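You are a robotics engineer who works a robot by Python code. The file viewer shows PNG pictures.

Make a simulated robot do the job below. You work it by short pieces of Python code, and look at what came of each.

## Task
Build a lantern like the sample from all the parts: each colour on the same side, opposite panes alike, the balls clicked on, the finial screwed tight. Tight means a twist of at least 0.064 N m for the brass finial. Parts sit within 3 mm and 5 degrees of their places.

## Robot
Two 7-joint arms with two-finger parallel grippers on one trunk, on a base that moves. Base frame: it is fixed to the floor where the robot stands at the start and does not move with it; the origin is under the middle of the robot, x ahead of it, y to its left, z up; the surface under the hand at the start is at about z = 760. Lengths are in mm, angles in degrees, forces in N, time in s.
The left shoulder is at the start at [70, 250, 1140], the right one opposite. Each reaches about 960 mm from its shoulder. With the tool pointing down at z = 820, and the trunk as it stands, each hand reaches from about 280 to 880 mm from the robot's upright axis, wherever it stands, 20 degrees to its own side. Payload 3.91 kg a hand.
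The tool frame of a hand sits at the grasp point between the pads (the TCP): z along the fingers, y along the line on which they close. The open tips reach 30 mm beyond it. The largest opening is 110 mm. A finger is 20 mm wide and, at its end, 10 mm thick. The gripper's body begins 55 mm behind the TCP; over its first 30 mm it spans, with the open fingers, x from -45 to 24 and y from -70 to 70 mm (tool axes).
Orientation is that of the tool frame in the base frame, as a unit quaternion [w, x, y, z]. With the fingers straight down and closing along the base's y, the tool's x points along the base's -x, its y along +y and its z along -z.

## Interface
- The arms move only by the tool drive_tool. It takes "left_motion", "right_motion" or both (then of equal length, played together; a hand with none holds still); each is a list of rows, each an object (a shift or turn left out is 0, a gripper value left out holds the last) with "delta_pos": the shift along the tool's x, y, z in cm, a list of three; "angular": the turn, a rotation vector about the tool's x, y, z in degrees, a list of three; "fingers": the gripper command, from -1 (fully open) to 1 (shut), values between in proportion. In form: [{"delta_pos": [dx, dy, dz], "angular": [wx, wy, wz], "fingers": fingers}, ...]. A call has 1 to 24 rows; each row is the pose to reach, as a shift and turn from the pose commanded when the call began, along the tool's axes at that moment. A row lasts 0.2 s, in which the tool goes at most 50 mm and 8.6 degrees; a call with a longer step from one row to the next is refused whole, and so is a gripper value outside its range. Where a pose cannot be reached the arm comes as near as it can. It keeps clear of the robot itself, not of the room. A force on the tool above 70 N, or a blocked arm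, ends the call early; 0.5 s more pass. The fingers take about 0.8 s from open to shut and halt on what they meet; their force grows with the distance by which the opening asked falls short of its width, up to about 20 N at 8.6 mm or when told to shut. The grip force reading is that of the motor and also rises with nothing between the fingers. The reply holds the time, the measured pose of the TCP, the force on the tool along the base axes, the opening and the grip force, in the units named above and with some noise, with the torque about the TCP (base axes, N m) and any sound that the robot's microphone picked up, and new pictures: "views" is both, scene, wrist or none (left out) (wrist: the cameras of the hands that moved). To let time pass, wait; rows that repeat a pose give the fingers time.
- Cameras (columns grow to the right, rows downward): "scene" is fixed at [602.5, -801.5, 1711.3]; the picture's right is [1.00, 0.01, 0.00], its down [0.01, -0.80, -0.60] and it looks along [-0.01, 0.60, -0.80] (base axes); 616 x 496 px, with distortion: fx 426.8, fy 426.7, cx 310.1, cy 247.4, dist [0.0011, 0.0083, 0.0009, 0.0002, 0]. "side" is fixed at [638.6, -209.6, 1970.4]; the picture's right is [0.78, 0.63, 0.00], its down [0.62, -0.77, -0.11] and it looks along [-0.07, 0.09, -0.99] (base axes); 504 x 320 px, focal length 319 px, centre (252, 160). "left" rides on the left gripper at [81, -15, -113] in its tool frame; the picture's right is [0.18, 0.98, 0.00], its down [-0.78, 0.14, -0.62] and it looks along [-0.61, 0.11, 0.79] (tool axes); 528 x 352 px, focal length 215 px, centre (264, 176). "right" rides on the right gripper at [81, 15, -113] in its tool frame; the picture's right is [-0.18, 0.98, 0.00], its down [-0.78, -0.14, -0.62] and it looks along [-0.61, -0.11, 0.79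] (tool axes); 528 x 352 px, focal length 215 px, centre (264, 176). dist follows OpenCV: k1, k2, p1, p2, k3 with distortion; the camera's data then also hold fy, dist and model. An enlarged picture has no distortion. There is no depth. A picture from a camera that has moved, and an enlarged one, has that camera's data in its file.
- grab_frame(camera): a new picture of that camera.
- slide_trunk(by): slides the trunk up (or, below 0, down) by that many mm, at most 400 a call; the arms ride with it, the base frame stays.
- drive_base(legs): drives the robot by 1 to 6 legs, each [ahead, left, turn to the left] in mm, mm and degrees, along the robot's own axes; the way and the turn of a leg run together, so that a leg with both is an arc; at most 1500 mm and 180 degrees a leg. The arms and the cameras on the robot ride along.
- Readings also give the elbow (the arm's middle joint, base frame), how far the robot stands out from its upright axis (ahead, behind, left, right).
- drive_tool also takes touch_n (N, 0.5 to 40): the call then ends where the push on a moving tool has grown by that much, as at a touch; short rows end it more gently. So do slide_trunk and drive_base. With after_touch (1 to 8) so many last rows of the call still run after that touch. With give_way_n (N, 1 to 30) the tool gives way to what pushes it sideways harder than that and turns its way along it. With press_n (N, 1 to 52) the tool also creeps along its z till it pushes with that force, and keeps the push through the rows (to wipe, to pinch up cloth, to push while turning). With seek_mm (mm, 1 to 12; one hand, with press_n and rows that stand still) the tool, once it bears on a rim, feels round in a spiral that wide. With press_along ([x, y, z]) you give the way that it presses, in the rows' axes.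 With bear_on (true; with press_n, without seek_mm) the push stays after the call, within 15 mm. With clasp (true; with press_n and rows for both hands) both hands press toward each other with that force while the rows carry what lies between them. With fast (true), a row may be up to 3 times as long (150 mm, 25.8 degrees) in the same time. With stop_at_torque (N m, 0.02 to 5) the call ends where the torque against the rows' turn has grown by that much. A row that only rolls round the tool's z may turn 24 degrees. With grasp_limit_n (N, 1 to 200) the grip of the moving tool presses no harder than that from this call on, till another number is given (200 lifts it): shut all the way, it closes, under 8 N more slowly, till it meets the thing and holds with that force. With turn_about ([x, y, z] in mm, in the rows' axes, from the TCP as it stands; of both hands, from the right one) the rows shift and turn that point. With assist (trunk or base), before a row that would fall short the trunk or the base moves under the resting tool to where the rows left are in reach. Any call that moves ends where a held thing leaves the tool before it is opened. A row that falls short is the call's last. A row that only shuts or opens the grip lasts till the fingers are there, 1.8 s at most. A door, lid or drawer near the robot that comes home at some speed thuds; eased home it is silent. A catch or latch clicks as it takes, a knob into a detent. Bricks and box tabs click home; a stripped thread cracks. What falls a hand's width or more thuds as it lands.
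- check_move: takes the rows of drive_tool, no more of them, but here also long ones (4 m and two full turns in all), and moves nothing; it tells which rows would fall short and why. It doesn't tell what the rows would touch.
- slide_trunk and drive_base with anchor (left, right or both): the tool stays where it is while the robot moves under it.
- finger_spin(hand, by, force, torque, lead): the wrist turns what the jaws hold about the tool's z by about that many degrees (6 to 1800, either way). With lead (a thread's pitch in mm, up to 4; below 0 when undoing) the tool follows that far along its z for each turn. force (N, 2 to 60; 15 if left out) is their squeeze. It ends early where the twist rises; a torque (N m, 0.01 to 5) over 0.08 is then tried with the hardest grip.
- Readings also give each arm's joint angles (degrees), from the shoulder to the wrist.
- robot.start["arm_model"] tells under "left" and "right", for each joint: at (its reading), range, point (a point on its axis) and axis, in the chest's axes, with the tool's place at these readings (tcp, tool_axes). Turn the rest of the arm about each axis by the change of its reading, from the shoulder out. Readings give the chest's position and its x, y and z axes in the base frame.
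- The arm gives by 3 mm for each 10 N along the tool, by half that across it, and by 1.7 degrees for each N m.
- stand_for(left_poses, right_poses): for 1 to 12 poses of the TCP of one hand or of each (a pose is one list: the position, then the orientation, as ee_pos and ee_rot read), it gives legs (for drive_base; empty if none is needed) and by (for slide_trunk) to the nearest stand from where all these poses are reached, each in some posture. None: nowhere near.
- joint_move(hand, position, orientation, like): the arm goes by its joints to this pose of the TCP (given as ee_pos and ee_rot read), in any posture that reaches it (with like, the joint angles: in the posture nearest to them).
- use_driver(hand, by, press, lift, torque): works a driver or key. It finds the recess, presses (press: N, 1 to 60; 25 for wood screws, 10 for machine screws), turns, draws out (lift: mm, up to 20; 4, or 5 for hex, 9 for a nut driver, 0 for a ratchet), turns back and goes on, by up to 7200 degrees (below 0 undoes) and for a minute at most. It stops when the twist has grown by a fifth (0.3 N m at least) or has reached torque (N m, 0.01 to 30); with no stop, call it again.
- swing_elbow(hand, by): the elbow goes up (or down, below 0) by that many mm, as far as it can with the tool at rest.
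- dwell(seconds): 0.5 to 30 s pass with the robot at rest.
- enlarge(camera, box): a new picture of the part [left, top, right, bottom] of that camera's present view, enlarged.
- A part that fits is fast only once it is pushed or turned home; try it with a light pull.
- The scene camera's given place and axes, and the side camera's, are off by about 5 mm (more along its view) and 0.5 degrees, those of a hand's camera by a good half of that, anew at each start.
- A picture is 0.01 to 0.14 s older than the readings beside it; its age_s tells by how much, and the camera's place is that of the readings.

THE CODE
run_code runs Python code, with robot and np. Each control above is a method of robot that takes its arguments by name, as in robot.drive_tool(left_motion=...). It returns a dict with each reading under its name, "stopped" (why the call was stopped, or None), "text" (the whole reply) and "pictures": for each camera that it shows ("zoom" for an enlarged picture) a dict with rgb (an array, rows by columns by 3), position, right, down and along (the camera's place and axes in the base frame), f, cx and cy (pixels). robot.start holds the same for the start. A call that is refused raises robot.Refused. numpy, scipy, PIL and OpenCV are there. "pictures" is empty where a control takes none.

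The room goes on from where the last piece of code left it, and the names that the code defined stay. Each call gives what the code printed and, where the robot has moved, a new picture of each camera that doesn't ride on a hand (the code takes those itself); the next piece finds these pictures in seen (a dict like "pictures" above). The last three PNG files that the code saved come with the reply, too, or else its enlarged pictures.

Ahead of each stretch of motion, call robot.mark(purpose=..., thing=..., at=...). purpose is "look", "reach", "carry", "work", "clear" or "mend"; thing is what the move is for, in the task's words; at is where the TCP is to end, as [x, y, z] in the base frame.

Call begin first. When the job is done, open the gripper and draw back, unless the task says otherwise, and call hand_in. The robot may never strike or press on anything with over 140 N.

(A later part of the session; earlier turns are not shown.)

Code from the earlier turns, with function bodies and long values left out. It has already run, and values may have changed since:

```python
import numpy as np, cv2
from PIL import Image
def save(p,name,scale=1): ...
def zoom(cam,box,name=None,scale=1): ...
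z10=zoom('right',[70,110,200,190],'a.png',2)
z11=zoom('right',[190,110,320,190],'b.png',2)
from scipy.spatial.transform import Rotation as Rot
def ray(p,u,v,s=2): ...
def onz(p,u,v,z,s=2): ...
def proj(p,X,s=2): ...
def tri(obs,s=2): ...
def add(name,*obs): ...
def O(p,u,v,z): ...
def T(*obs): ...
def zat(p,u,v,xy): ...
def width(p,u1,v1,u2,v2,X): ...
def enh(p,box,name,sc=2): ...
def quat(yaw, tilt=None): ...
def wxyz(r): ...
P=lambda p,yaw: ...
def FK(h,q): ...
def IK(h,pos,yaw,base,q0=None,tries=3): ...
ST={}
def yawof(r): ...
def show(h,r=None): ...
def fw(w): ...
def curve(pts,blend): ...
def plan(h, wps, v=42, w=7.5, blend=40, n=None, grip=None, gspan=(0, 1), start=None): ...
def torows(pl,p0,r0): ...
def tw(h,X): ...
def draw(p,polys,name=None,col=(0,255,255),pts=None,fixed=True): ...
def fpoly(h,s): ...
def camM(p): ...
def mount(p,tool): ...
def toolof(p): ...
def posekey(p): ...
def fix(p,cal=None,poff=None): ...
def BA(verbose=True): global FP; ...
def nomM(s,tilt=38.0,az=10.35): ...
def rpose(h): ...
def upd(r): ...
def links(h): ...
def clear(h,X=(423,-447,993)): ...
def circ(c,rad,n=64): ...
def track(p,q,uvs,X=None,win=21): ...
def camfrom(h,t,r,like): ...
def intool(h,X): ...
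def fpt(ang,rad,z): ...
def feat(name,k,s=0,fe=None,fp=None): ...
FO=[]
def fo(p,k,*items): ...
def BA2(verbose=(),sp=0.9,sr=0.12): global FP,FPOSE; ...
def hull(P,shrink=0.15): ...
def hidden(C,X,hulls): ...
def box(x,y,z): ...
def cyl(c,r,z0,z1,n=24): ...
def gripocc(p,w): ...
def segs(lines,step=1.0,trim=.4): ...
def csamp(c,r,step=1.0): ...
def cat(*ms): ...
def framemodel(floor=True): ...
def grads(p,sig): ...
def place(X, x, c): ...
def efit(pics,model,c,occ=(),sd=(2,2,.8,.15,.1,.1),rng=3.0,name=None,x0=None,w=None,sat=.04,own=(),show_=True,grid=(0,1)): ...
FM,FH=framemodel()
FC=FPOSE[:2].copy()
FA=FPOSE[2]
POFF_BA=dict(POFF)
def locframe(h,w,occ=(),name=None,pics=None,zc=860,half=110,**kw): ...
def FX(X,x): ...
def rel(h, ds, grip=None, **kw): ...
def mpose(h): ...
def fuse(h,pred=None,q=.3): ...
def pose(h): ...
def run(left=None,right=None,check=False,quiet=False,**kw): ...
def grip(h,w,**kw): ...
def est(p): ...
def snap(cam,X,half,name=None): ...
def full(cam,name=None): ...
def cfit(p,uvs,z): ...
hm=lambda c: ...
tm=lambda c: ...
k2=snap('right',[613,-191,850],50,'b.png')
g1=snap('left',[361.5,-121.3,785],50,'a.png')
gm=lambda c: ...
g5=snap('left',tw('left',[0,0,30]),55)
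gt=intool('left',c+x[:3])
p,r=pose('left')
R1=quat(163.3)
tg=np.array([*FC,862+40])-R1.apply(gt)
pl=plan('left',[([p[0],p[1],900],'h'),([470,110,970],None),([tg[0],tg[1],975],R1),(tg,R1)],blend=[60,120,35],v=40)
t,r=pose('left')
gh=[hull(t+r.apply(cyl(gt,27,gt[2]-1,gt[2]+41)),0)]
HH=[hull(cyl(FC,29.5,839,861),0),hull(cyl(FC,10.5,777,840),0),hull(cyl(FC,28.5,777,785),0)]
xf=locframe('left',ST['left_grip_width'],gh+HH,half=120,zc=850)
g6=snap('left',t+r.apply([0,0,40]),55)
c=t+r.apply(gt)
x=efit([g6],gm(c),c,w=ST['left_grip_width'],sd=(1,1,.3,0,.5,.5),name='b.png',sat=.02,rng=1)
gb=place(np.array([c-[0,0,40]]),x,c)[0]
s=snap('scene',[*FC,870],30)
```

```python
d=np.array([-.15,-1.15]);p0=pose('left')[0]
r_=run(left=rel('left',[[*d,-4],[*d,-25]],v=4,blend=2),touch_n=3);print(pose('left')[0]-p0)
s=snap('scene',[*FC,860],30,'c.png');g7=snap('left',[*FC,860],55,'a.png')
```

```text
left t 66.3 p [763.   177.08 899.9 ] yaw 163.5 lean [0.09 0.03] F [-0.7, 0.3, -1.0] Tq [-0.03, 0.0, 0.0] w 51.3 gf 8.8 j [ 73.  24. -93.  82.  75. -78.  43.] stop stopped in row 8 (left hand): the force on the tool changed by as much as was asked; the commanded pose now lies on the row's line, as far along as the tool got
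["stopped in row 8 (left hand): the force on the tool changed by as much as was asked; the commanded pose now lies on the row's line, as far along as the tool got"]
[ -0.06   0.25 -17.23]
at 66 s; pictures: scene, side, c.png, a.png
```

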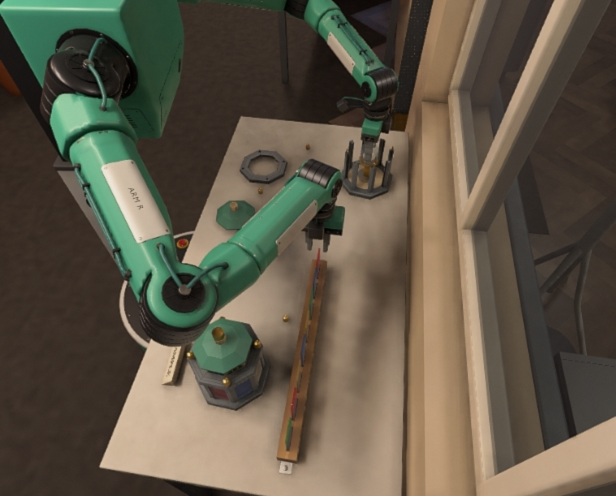

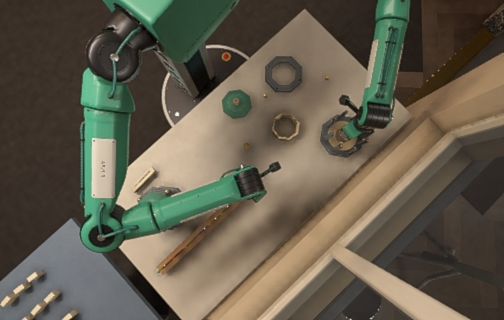

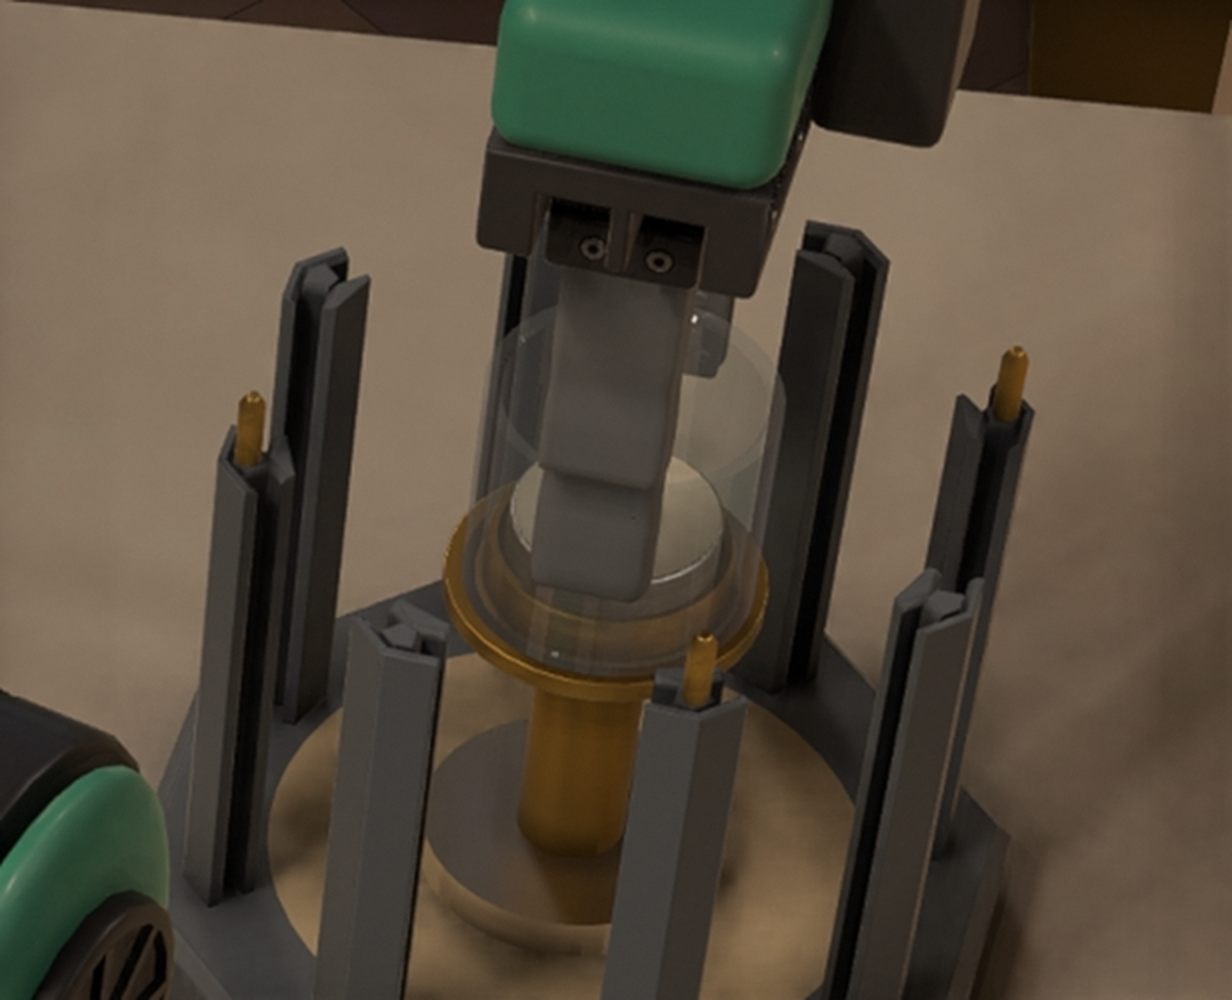

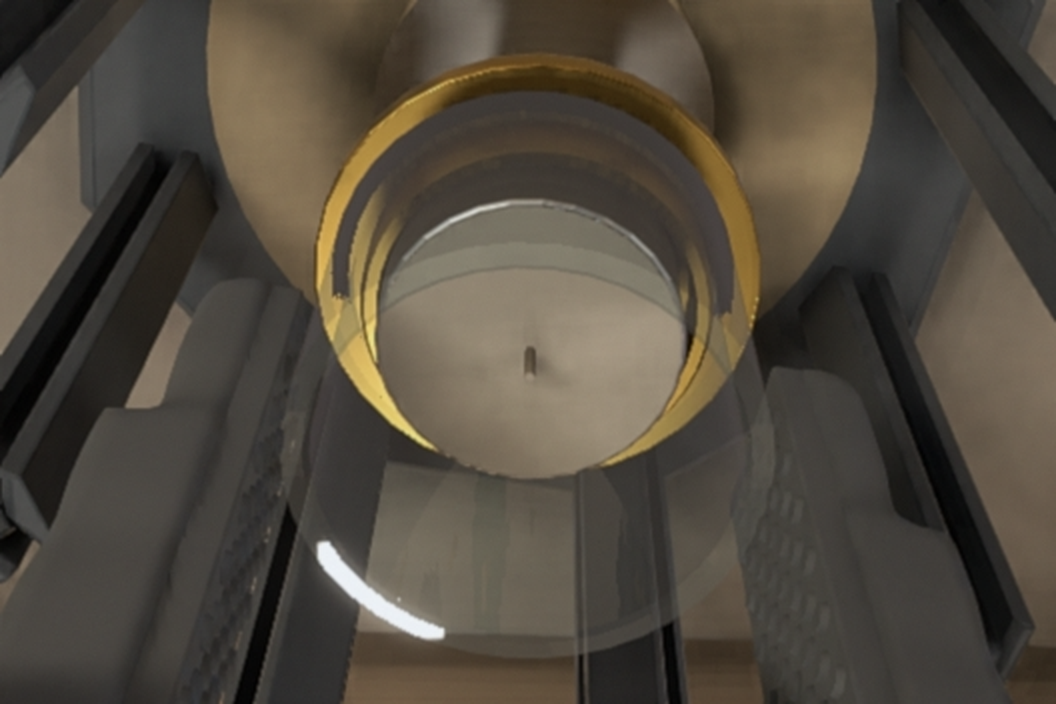

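```python
t,r=pose('left');gh=[hull(t+r.apply(cyl(gt,27,gt[2]-1,gt[2]+41)),0)]
xf=locframe('left',ST['left_grip_width'],gh+HH,half=120,zc=850,sd=(2,2,3,.15,.1,.1))
c=t+r.apply(gt);x=efit([g7],gm(c),c,w=ST['left_grip_width'],sd=(1,1,.3,0,.5,.5),sat=.02,rng=1)
gb=place(np.array([c-[0,0,40]]),x,c)[0];print('glass foot - flange',gb-FX([*FC,842.8],xf));print(rpose('left')[0],mpose('left')[0])
draw(s,[circ([*FC,842.8],26),circ([*FC,882.8],26)],'c.png');
```

```text
efit [-0.02  0.93 -0.2   0.   -0.   -0.02] score 0.745 n [1790]
efit [-0.21 -0.09  0.54  0.   -0.31  0.33] score 0.724 n [446]
glass foot - flange [-0.49 -0.95  3.57]
[763.8 176.9 900.3] [763.   177.08 899.9 ]
at 66 s; pictures: c.png
```

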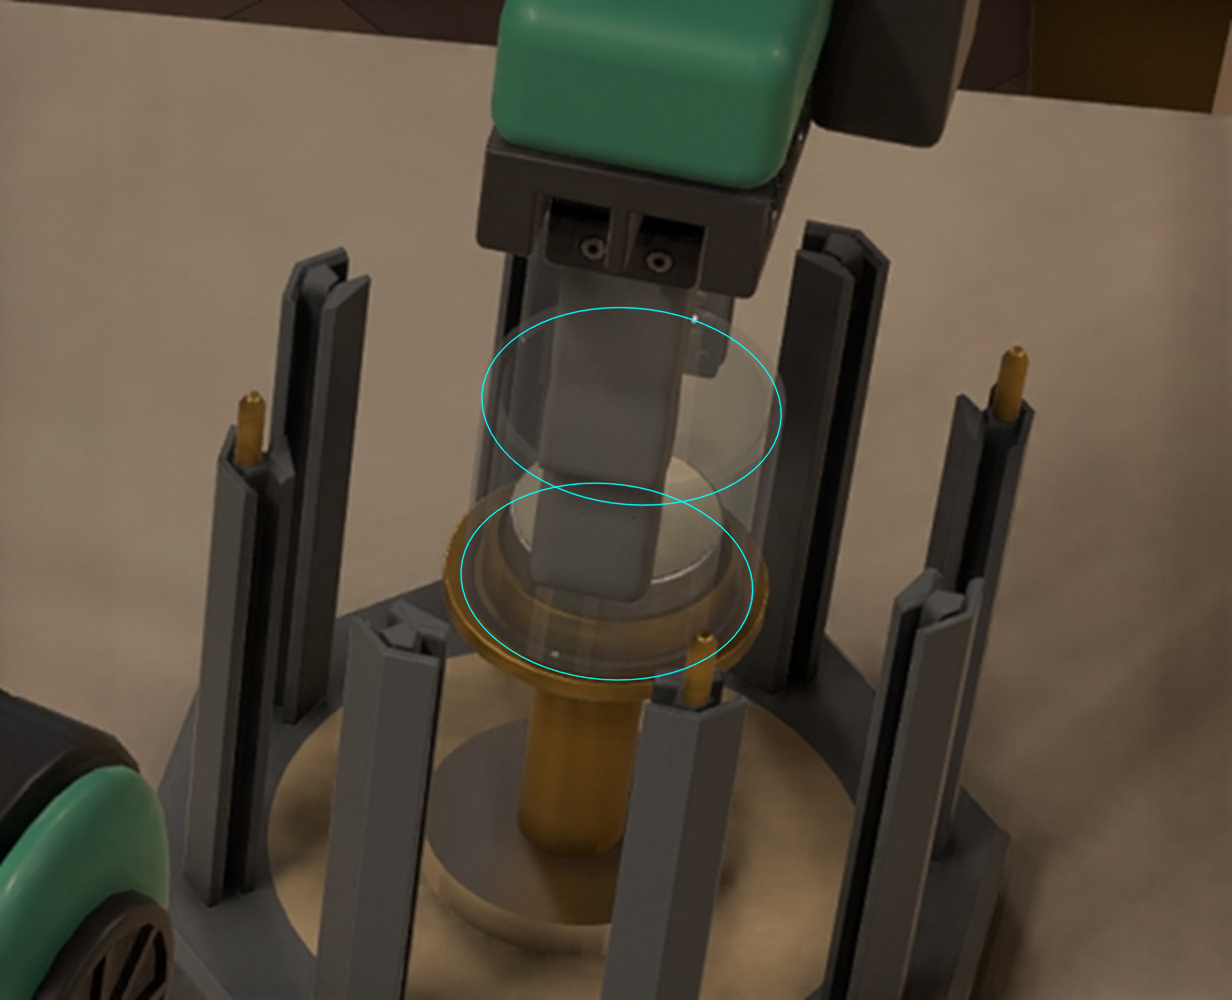

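```python
robot.mark(purpose='clear',thing='glass chimney',at=[440,300,930])
grip('left',62,grasp_limit_n=200)
s2=snap('scene',[*FC,860],30);g8=snap('left',[*FC,860],55)
Image.fromarray(np.hstack([g7['rgb'],g8['rgb']])).save('a.png')
p,r=pose('left')
pl=plan('left',[([p[0],p[1],975],'h'),([480,300,950],160)],blend=45,grip=50,gspan=(.4,1))
run(left=pl)
s3=snap('scene',[*FC,860],30);draw(s3,[circ([*FC,844.8],26),circ([*FC,884.8],26),circ([*FC,844.8],29)],'c.png');
```

```text
left t 66.9 p [762.93 177.23 899.9 ] yaw 163.5 lean [0.05 0.04] F [-0.6, 0.6, 0.5] Tq [-0.02, 0.02, -0.03] w 62.3 gf 0.2 j [ 73.  24. -93.  82.  75. -78.  43.] stop None
left t 70.3 p [479.6  300.   949.49] yaw 159.8 lean [ 0.01 -0.13] F [-0.6, 0.0, -0.2] Tq [0.03, 0.02, -0.02] w 49.7 gf 0.1 j [ 69.  58. -98. 139.  63. -81.  63.] stop None
at 70 s; pictures: scene, side, a.png, c.png
```

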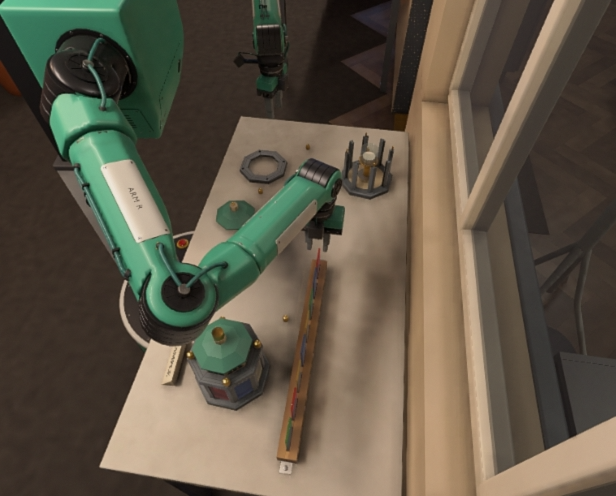

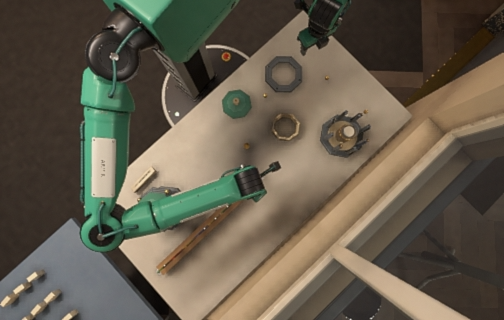

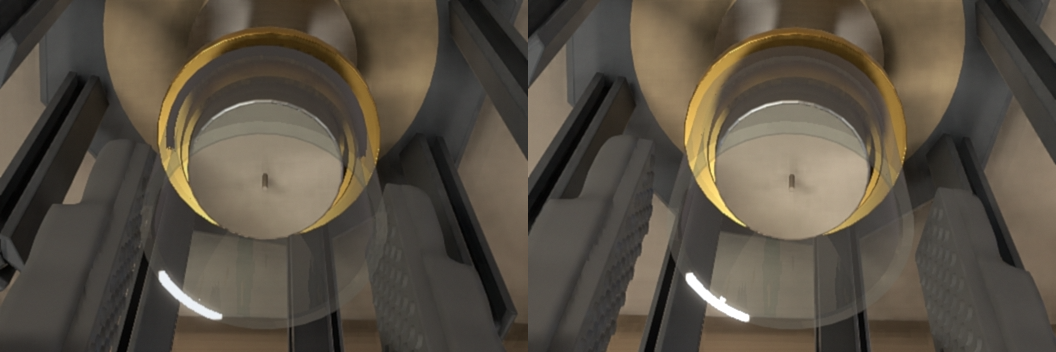

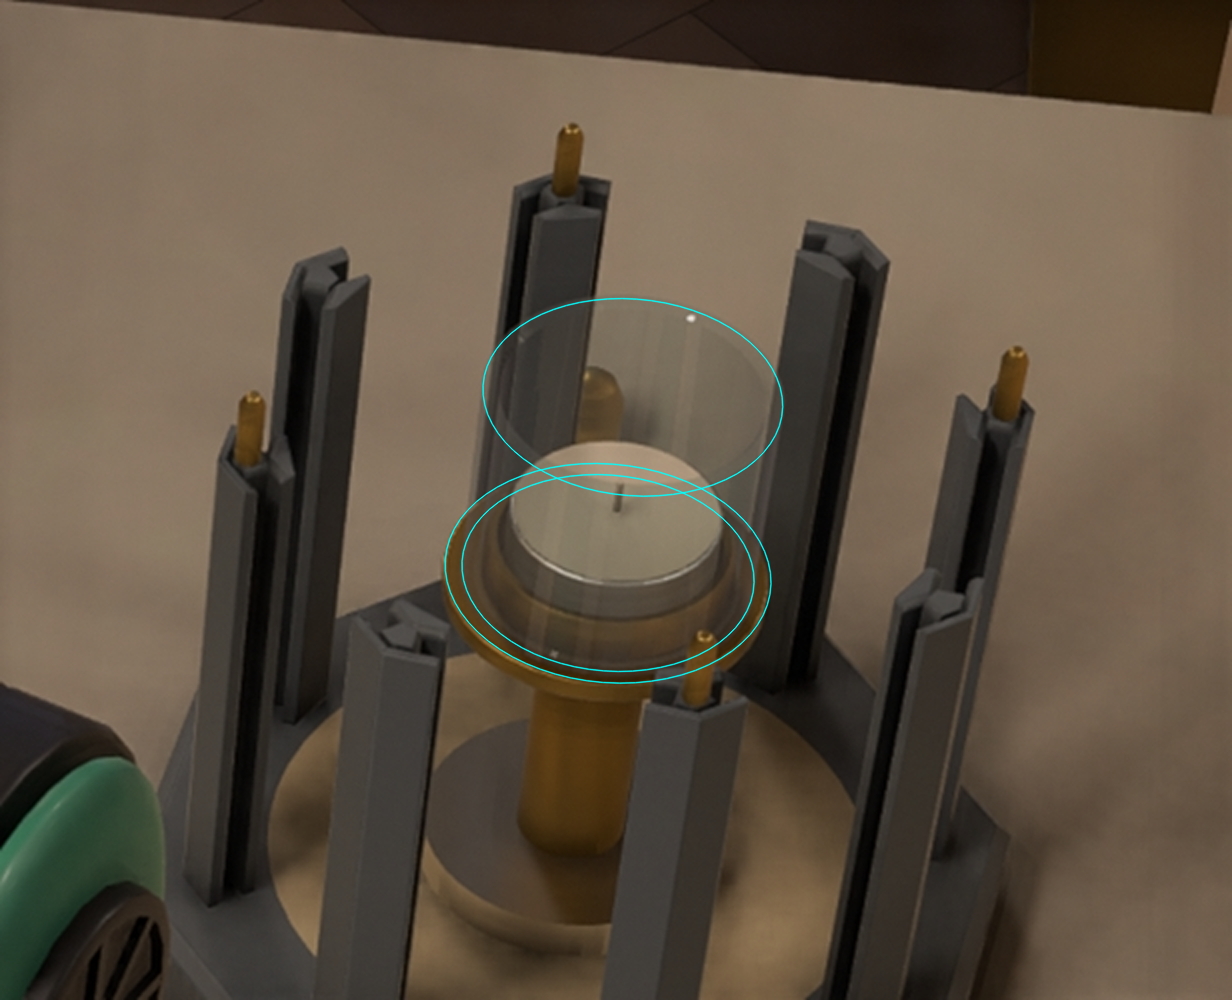

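```python
def fixb(p): return fix(p,None,POFF_BA)
a=tri([(fix(k2),510,203),(fixb(z11),888,455)]);b=tri([(fix(k2),570,521),(fixb(z11),707,462)]);print(a,b,np.linalg.norm(a[0]-b[0]))
zt=(a[0][2]+b[0][2])/2
cs=[O(k2,u,v,zt) for u,v in[(478,207),(510,203),(543,526),(570,521)]];print(cs,np.linalg.norm(cs[0]-cs[1]),np.linalg.norm(cs[2]-cs[3]),np.linalg.norm(cs[1]-cs[3]))
E=[(z11,888,455,707,462),(z11,647,465,466,471),(z11,408,473,226,479),(z11,170,482,None,None),(z10,None,None,733,496),(z10,676,497,500,504),(z10,445,506,271,513),(z10,215,515,42,521)]
for p,u1,v1_,u2,v2_ in E:
    print(None if u1 is None else onz(fixb(p),u1,v1_,zt),None if u2 is None else onz(fixb(p),u2,v2_,zt))
print('slot',[O(k2,u,v,790) for u,v in[(478,28),(521,22),(568,305),(580,366),(618,580)]])
d1=zoom('side',[150,170,270,280],'a.png',2);d1['cam']='side'
d2=zoom('scene',[265,235,345,355],'b.png',2);d2['cam']='scene'
d3=zoom('scene',[255,345,335,475],'c.png',2);d3['cam']='scene'
```

```text
(array([ 618.62, -167.55,  861.74]), array([0.07, 0.07])) (array([ 612.59, -210.68,  861.88]), array([0.12, 0.12])) 43.551220010245146
[array([ 614.93, -166.74,  861.81]), array([ 618.61, -167.46,  861.81]), array([ 608.87, -210.21,  861.81]), array([ 612.53, -210.6 ,  861.81])] 3.7474980092616583 3.6800074746170033 43.56456738134508
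[ 618.61 -167.62  861.81] [ 612.73 -210.79  861.81]
[ 610.98 -225.19  861.81] [ 604.76 -268.65  861.81]
[ 602.78 -282.64  861.81] [ 596.48 -326.64  861.81]
[ 594.86 -340.35  861.81] None
None [ 580.58 -441.    861.81]
[ 578.33 -454.9   861.81] [ 572.44 -498.54  861.81]
[ 570.54 -512.2   861.81] [ 564.69 -555.72  861.81]
[ 562.73 -569.73  861.81] [ 556.61 -613.12  861.81]
slot [array([ 613.93, -164.87,  790.  ]), array([ 620.44, -166.12,  790.  ]), array([ 613.75, -211.83,  790.  ]), array([ 612.4 , -223.28,  790.  ]), array([ 606.27, -268.64,  790.  ])]
at 70 s; pictures: a.png, b.png, c.png
```

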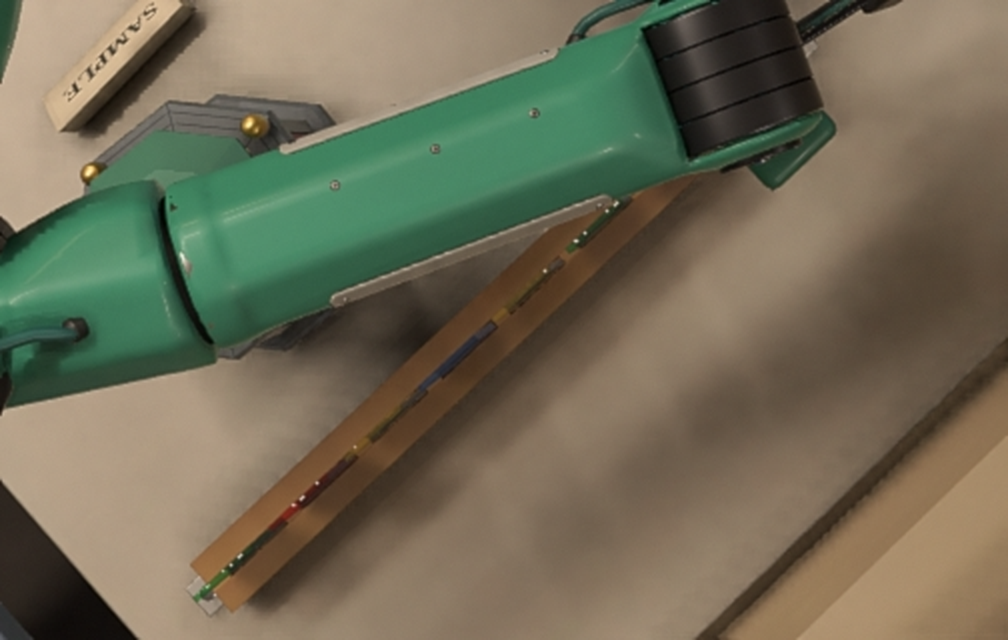

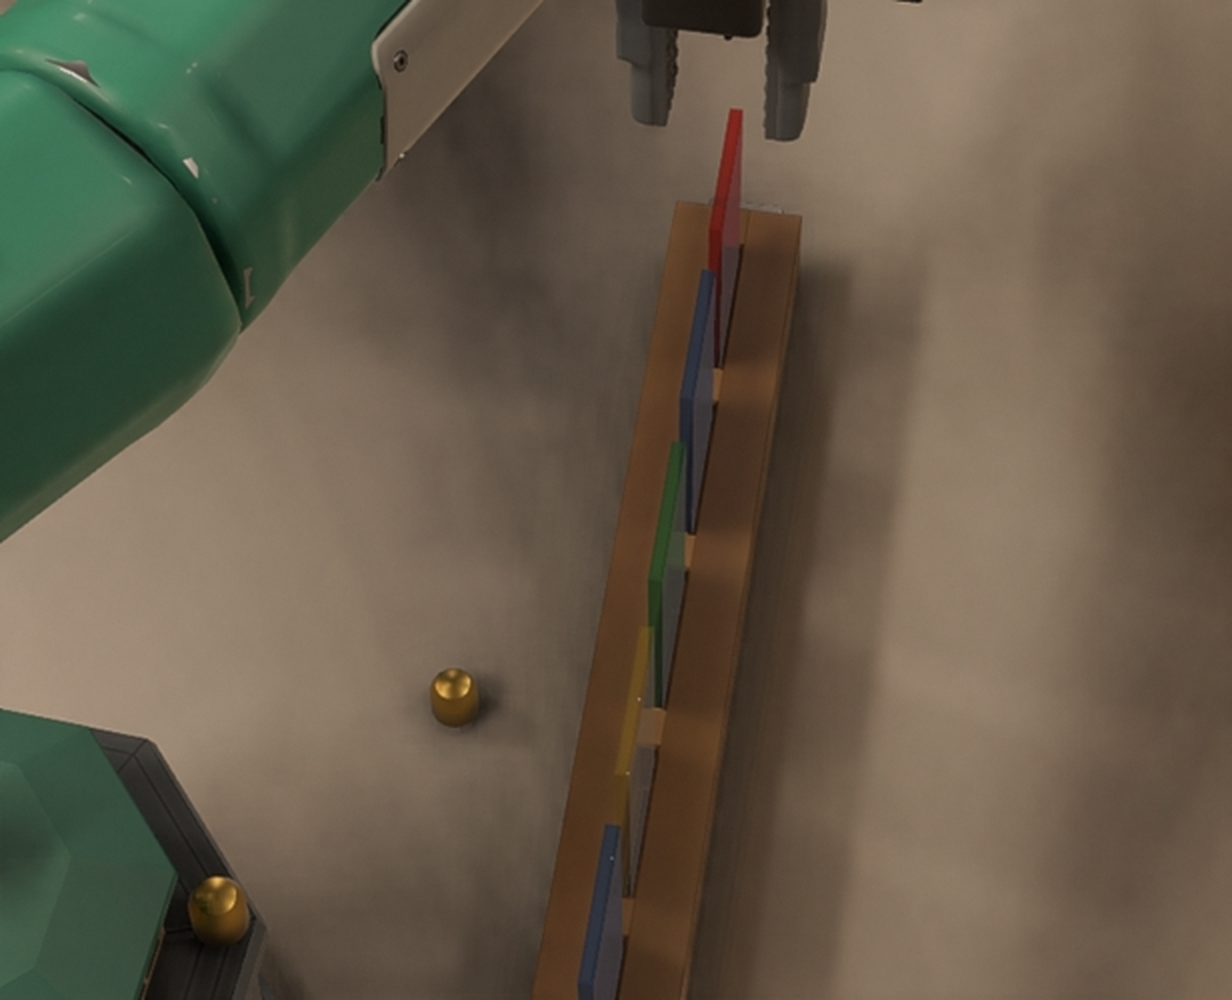

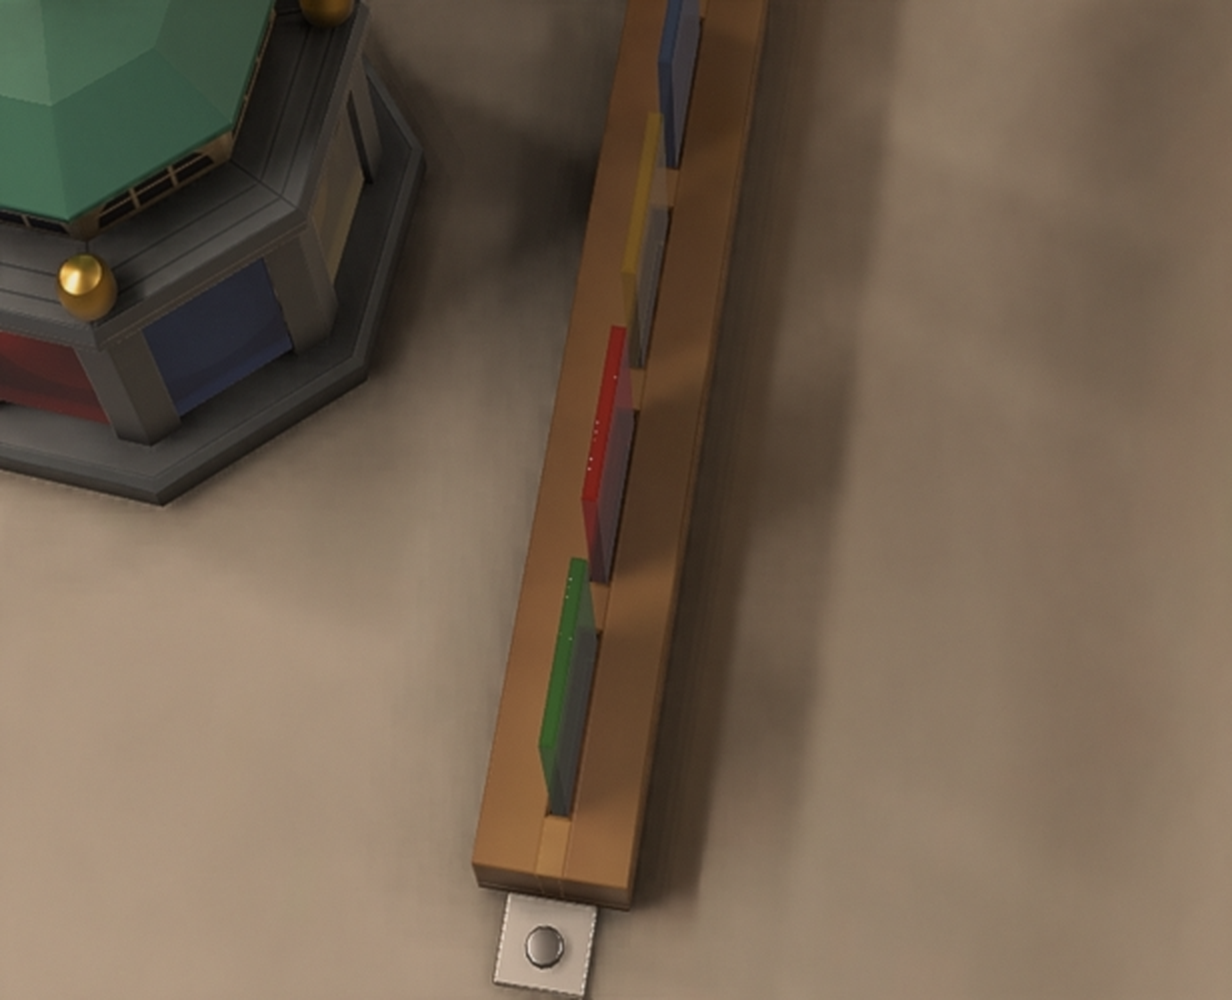

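```python
print('groove floor',[ (lambda X,a:(round((X[:2]-FC)@[np.cos(a),np.sin(a)],2),round((X[:2]-FC)@[-np.sin(a),np.cos(a)],2)))(onz(fixb(u2),u,v,776.84),np.radians(FA-22.5)) for u,v in[(718,178),(721,199),(752,133),(765,191)]])
RA=82.1;P0=np.array([613.75,-188.8]);PD=-58*np.array([np.cos(np.radians(RA)),np.sin(np.radians(RA))])
def panepos(i): return P0+i*PD
def slot(n): a=np.radians(n);return FC+61.75*np.array([np.cos(a),np.sin(a)])
def totool(p):
    q=camfrom(p['cam'],np.zeros(3),Rot.identity(),p);return q
PH=98.
def panemodel(top,H=None,w=43.6,t=3.7):
    H=H or PH;L=[];a,b=w/2,t/2
    for s in(-1,1):
        L+=[([a,s*b,top],[-a,s*b,top]),([s*a,b,top],[s*a,-b,top]),([a,s*b,top],[a,s*b,top+H]),([s*a,b,top+H],[s*a,-b,top+H])]
    L+=[([a,b,top+H],[-a,b,top+H]),([-a,b,top+40],[-a,b,top+H])]
    X=[];Tn=[]
    for l in L:
        ln=np.linalg.norm(np.array(l[0])-l[1]);m=segs([l],.15 if ln<5 else .6,.3);X.append(m[0]);Tn.append(m[1])
    return np.vstack(X),np.vstack(Tn)
robot.mark(purpose='reach',thing='red pane',at=[*panepos(0),871.3])
run(right=plan('right',[([*panepos(0),871.3],RA)],v=25,grip=14))
k3=snap('right',tw('right',[0,0,40]),60,'a.png')
grip('right',0)
k4=snap('right',tw('right',[0,0,40]),60,'b.png')
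```

```text
Traceback (most recent call last):
  File "code53", line 2, in <module>
    print('groove floor',[ (lambda X,a:(round((X[:2]-FC)@[np.cos(a),np.sin(a)],2),round((X[:2]-FC)@[-np.sin(a),np.cos(a)],2)))(onz(fixb(u2),u,v,776.84),np.radians(FA-22.5)) for u,v in[(718,178),(721,199),(752,133),(765,191)]])
                                                                                                                                   ~~~~^^^^
  File "code52", line 2, in fixb
    def fixb(p): return fix(p,None,POFF_BA)
                        ~~~^^^^^^^^^^^^^^^^
  File "code22", line 16, in fix
    c=(cal or CAL)[p['cam']];M=p.get('_M')
                   ~^^^^^^^
TypeError: 'int' object is not subscriptable
at 70 s; pictures: none, as the robot has not moved
```

```python
pA=[o[0] for o in FO if o[1]=='tip' and (o[4],o[5])==(446,438)][0]
print('groove floor',[ (lambda X,a:(round((X[:2]-FC)@[np.cos(a),np.sin(a)],2),round((X[:2]-FC)@[-np.sin(a),np.cos(a)],2)))(onz(fixb(pA),u,v,776.84),np.radians(FA-22.5)) for u,v in[(718,178),(721,199),(752,133),(765,191)]])
RA=82.1;P0=np.array([613.75,-188.8]);PD=-58*np.array([np.cos(np.radians(RA)),np.sin(np.radians(RA))])
def panepos(i): return P0+i*PD
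def slot(n): a=np.radians(n);return FC+61.75*np.array([np.cos(a),np.sin(a)])
def totool(p):
    q=camfrom(p['cam'],np.zeros(3),Rot.identity(),p);return q
PH=98.
def panemodel(top,H=None,w=43.6,t=3.7):
    H=H or PH;L=[];a,b=w/2,t/2
    for s in(-1,1):
        L+=[([a,s*b,top],[-a,s*b,top]),([s*a,b,top],[s*a,-b,top]),([a,s*b,top],[a,s*b,top+H]),([s*a,b,top+H],[s*a,-b,top+H])]
    L+=[([a,b,top+H],[-a,b,top+H]),([-a,b,top+40],[-a,b,top+H])]
    X=[];Tn=[]
    for l in L:
        ln=np.linalg.norm(np.array(l[0])-l[1]);m=segs([l],.15 if ln<5 else .6,.3);X.append(m[0]);Tn.append(m[1])
    return np.vstack(X),np.vstack(Tn)
robot.mark(purpose='reach',thing='red pane',at=[*panepos(0),871.3])
run(right=plan('right',[([*panepos(0),871.3],RA)],v=25,grip=14))
k3=snap('right',tw('right',[0,0,40]),60,'a.png')
grip('right',0)
k4=snap('right',tw('right',[0,0,40]),60,'b.png')
```

```text
groove floor [(np.float64(61.11), np.float64(22.18)), (np.float64(59.44), np.float64(22.36)), (np.float64(63.95), np.float64(18.15)), (np.float64(59.3), np.float64(18.16))]
right t 72.4 p [ 613.48 -188.98  871.5 ] yaw 82.1 lean [-0.05 -0.07] F [0.5, -1.0, -0.1] Tq [-0.02, -0.03, 0.0] w 14.4 gf 0.1 j [  54.   55.  -81.  112. -117.   79.  -24.] stop None
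right t 73.0 p [ 613.32 -189.09  871.61] yaw 82.1 lean [-0.1  -0.08] F [-1.1, -0.3, 0.2] Tq [-0.01, 0.01, -0.04] w 3.0 gf 19.8 j [  54.   55.  -81.  112. -117.   79.  -24.] stop None
at 73 s; pictures: scene, side, a.png, b.png
```

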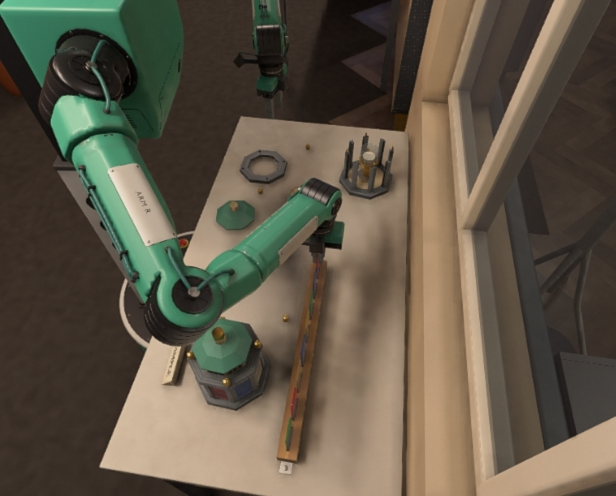

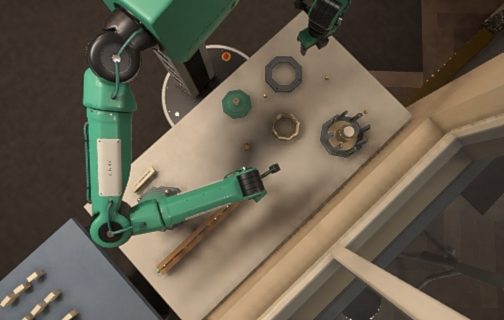

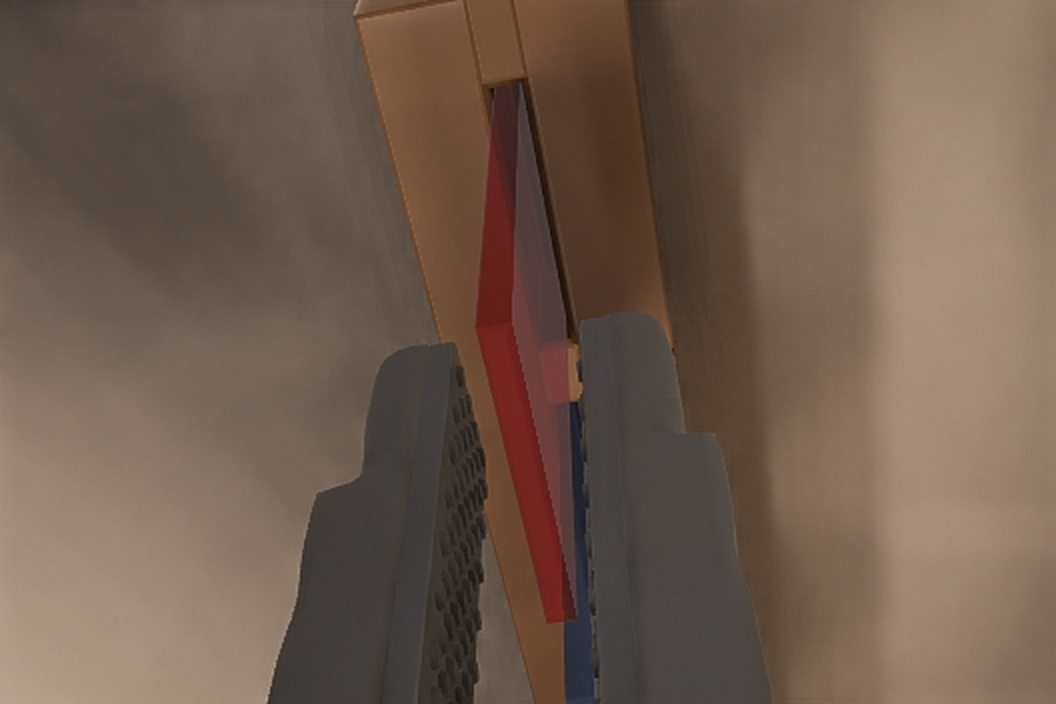

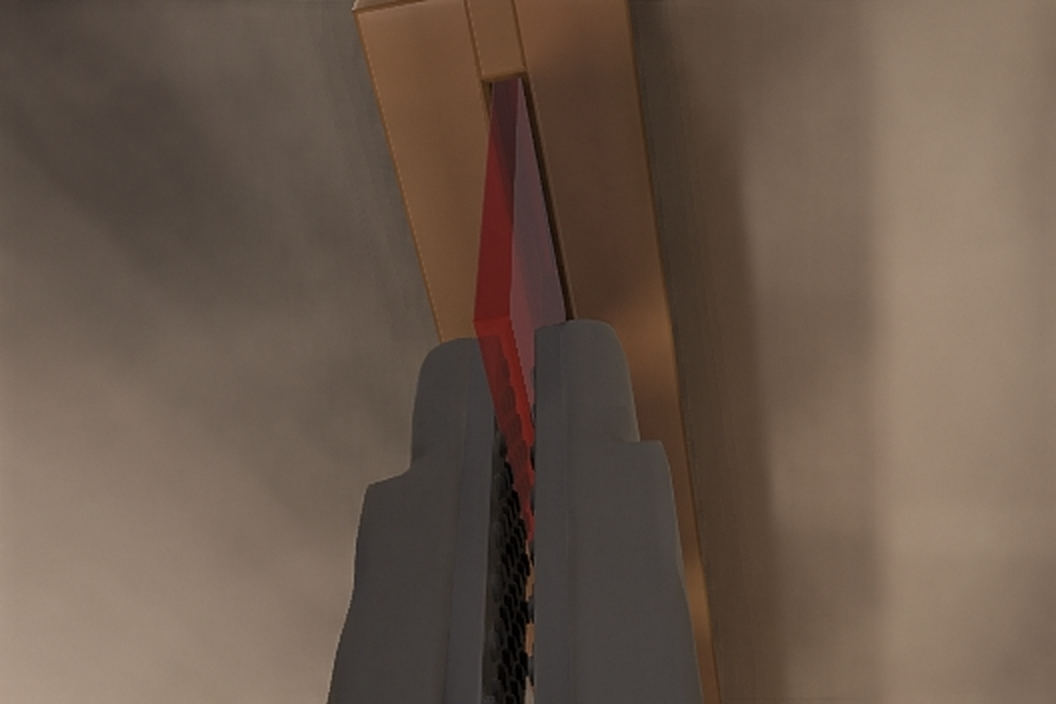

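```python
def carry_pane(n,yaw,colour,zh=1003):
    tg=slot(n);robot.mark(purpose='carry',thing=colour+' pane',at=[*tg,885])
    p,r=pose('right')
    pr=plan('right',[([p[0],p[1],925],'h'),([p[0],p[1],1018],None),([*tg,1018],yaw),([*tg,zh],yaw)],blend=[5,60,14])
    run(right=pr,check=True);return run(right=pr)
carry_pane(FA-112.5,FA-22.5,'red')
k5=snap('right',tw('right',[0,0,70]),75,'a.png');k6=snap('right',tw('right',[0,0,118]),30,'b.png');s=snap('scene',[*slot(73.3),920],45,'c.png')
```

```text
17 rows: every row is in reach
right t 77.6 p [ 780.06  236.03 1002.7 ] yaw 163.4 lean [ 0.15 -0.14] F [-0.1, -0.8, -0.5] Tq [0.02, 0.0, -0.02] w 3.0 gf 20.3 j [  78.   -9.  -85.   54. -104.   89. -100.] stop None
at 78 s; pictures: scene, side, a.png, b.png, c.png
```

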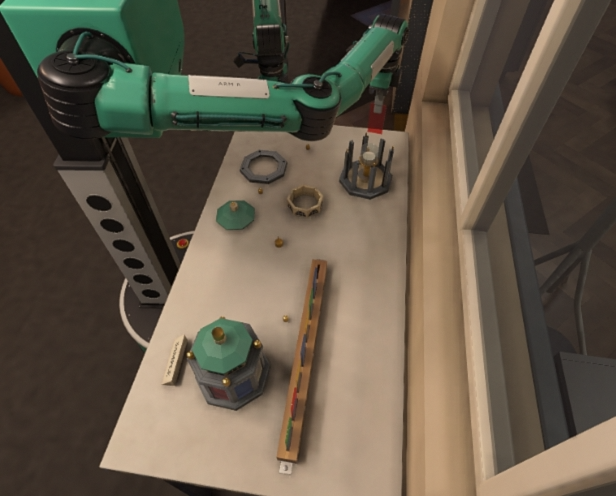

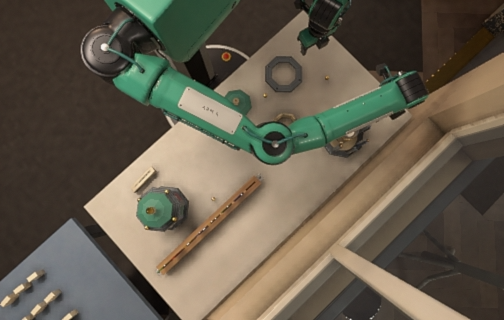

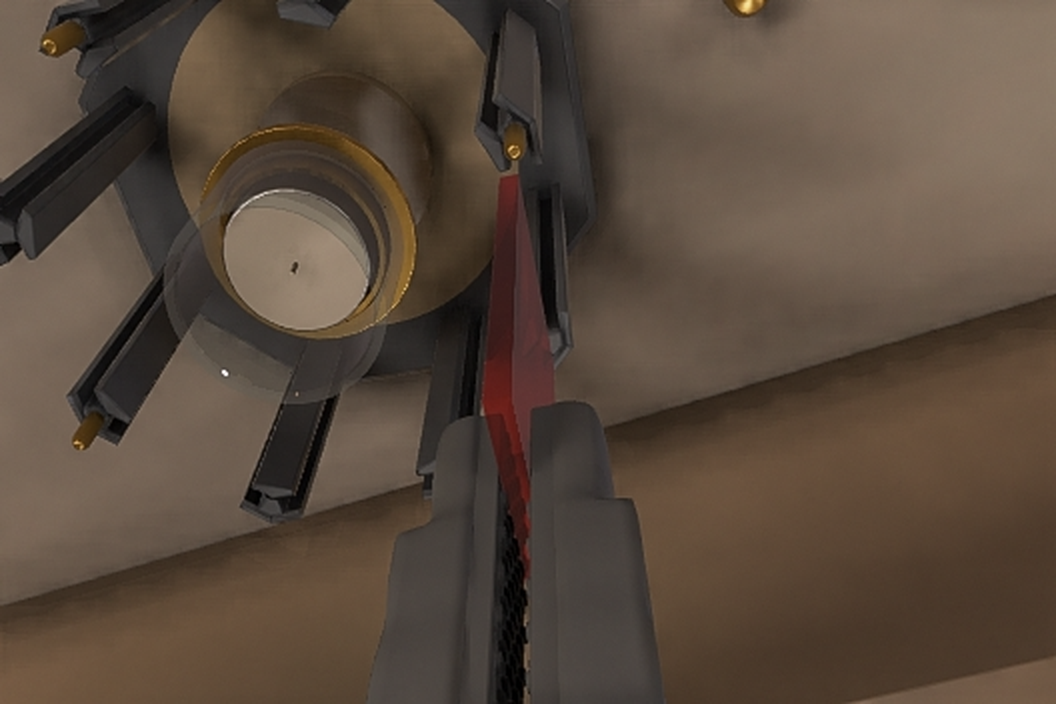

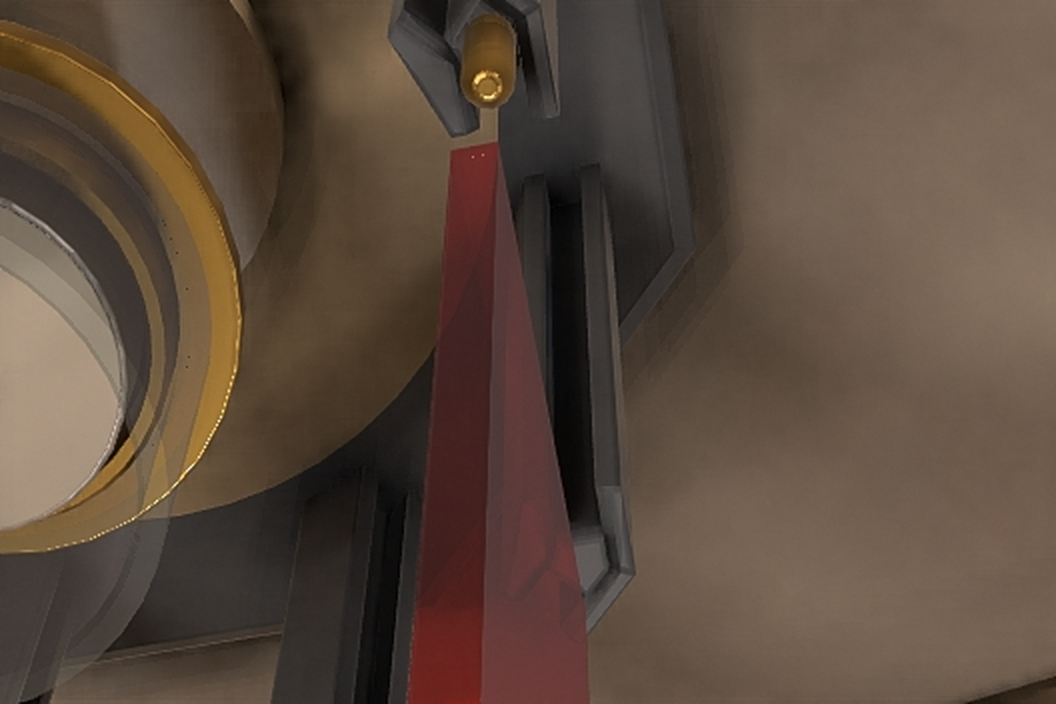

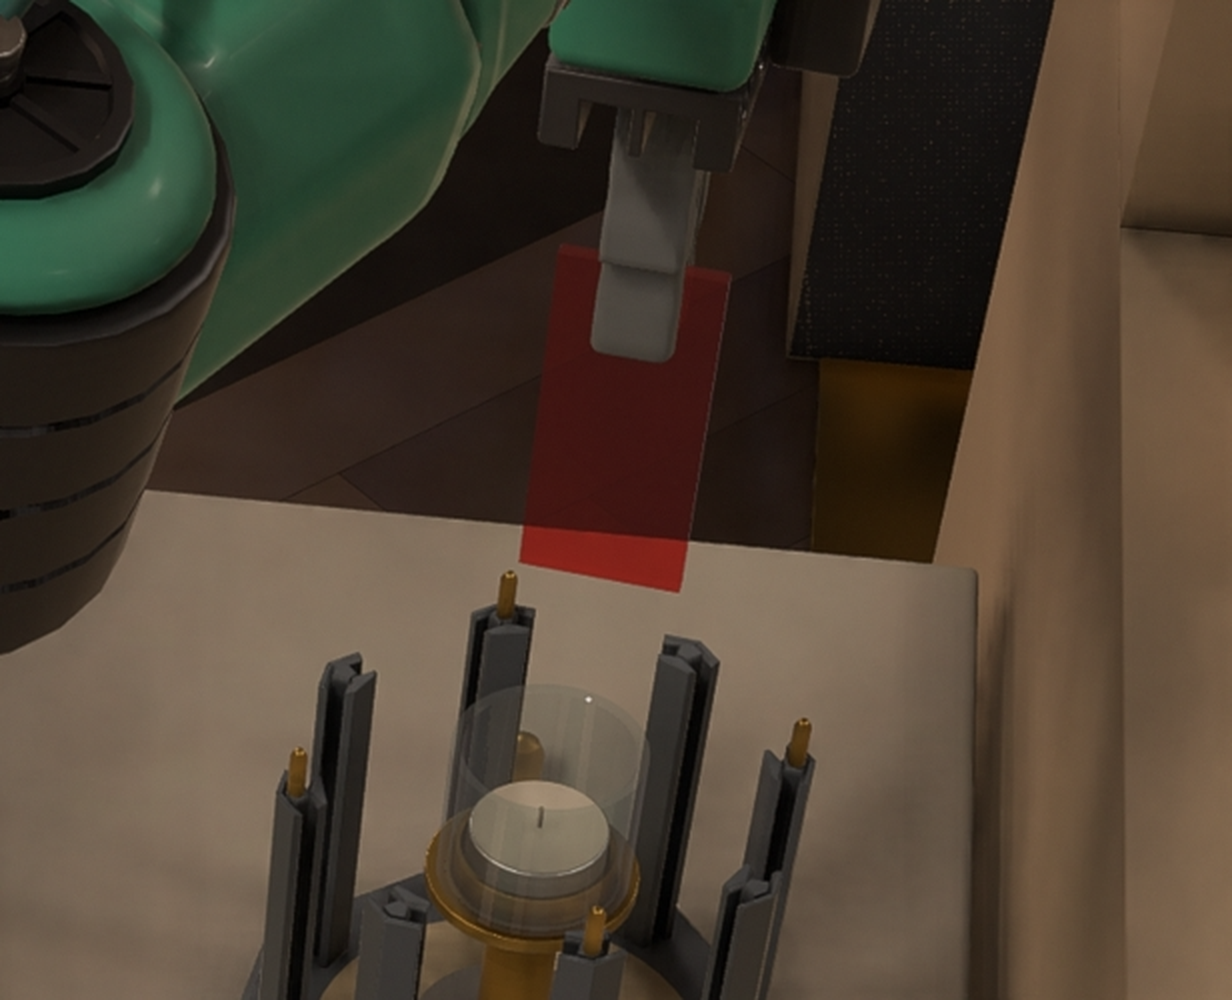

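```python
HH=[hull(cyl(FC,29.5,839,886),0),hull(cyl(FC,10.5,777,840),0),hull(cyl(FC,28.5,777,785),0)]
t,r=pose('right');ph=[hull(t+r.apply(box([-23,23],[-2.5,2.5],[8,111])),0)]
kf=snap('right',[*FC,850],85);xf=locframe('right',3,ph+HH,pics=[kf,k6],name='a.png')
xs=efit([s],FM,[*FC,876],own=FH,occ=HH,sd=(2,2,0,0,0,0),rng=1.5)
def shifted(p,x):
    # camera moved so that the frame stands at its nominal place
    q=fix(p);c=np.array([*FC,876.]);Ri=Rot.from_rotvec(np.radians([x[4],x[5],x[3]])).inv()
    q['position']=Ri.apply(q['position']-c-x[:3])+c
    for k in('right','down','along'): q[k]=Ri.apply(q[k])
    return q
def inslot(X,n): a=np.radians(n);d=np.array(X)[:2]-slot(n);return np.array([d@[-np.sin(a),np.cos(a)],d@[np.cos(a),np.sin(a)],X[2]])
n=FA-112.5
Xa,e=tri([(shifted(k6,xf),451,151),(shifted(s,xs),519,562)]);print('bottom near -y',inslot(Xa,n),e,intool('right',FX(Xa,xf)))
Xb,e=tri([(shifted(k5,xf),513,400),(shifted(s,xs),560,244)]);print('top near +y',inslot(Xb,n),e,intool('right',FX(Xb,xf)))
print('far bottom',inslot(onz(shifted(k6,xf),585,597,Xa[2]),n),inslot(onz(shifted(s,xs),680,593,Xa[2]),n))
for H in(96,98,100):
    x=efit([totool(k5),totool(k6)],panemodel(9.7,H),[0,0,20],w=3,sd=(1,.5,.5,.3,.3,.7),rng=1.2,name='b.png' if H==98 else None);print(H,place(np.array([[0,0,9.7+H]]),x,np.array([0,0,20.])))
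```

```text
efit [ 0.47  1.07  0.4  -0.14  0.05  0.09] score 0.751 n [2203, 399]
efit [0.05 0.44 0.   0.   0.   0.  ] score 0.796 n [1333]
bottom near -y [ 22.89  -3.42 896.68] [0.07 0.07] [ 22.69  -1.95 105.49]
top near +y [ 23.12   0.73 992.52] [0.48 0.48] [22.43  2.02  9.65]
far bottom [-19.2    0.91 896.68] [-21.11  -3.4  896.68]
efit [ 0.61  0.2  -0.03 -0.17 -0.03  0.14] score 0.653 n [221, 182]
96 [[  0.81   0.23 105.67]]
efit [ 0.45  0.16  0.05 -0.17  0.04 -0.16] score 0.654 n [224, 185]
98 [[  0.2    0.1  107.75]]
efit [-0.48 -0.04 -0.28 -0.2  -0.01  0.14] score 0.656 n [227, 188]
100 [[ -0.26  -0.02 109.42]]
at 78 s; pictures: a.png, b.png
```

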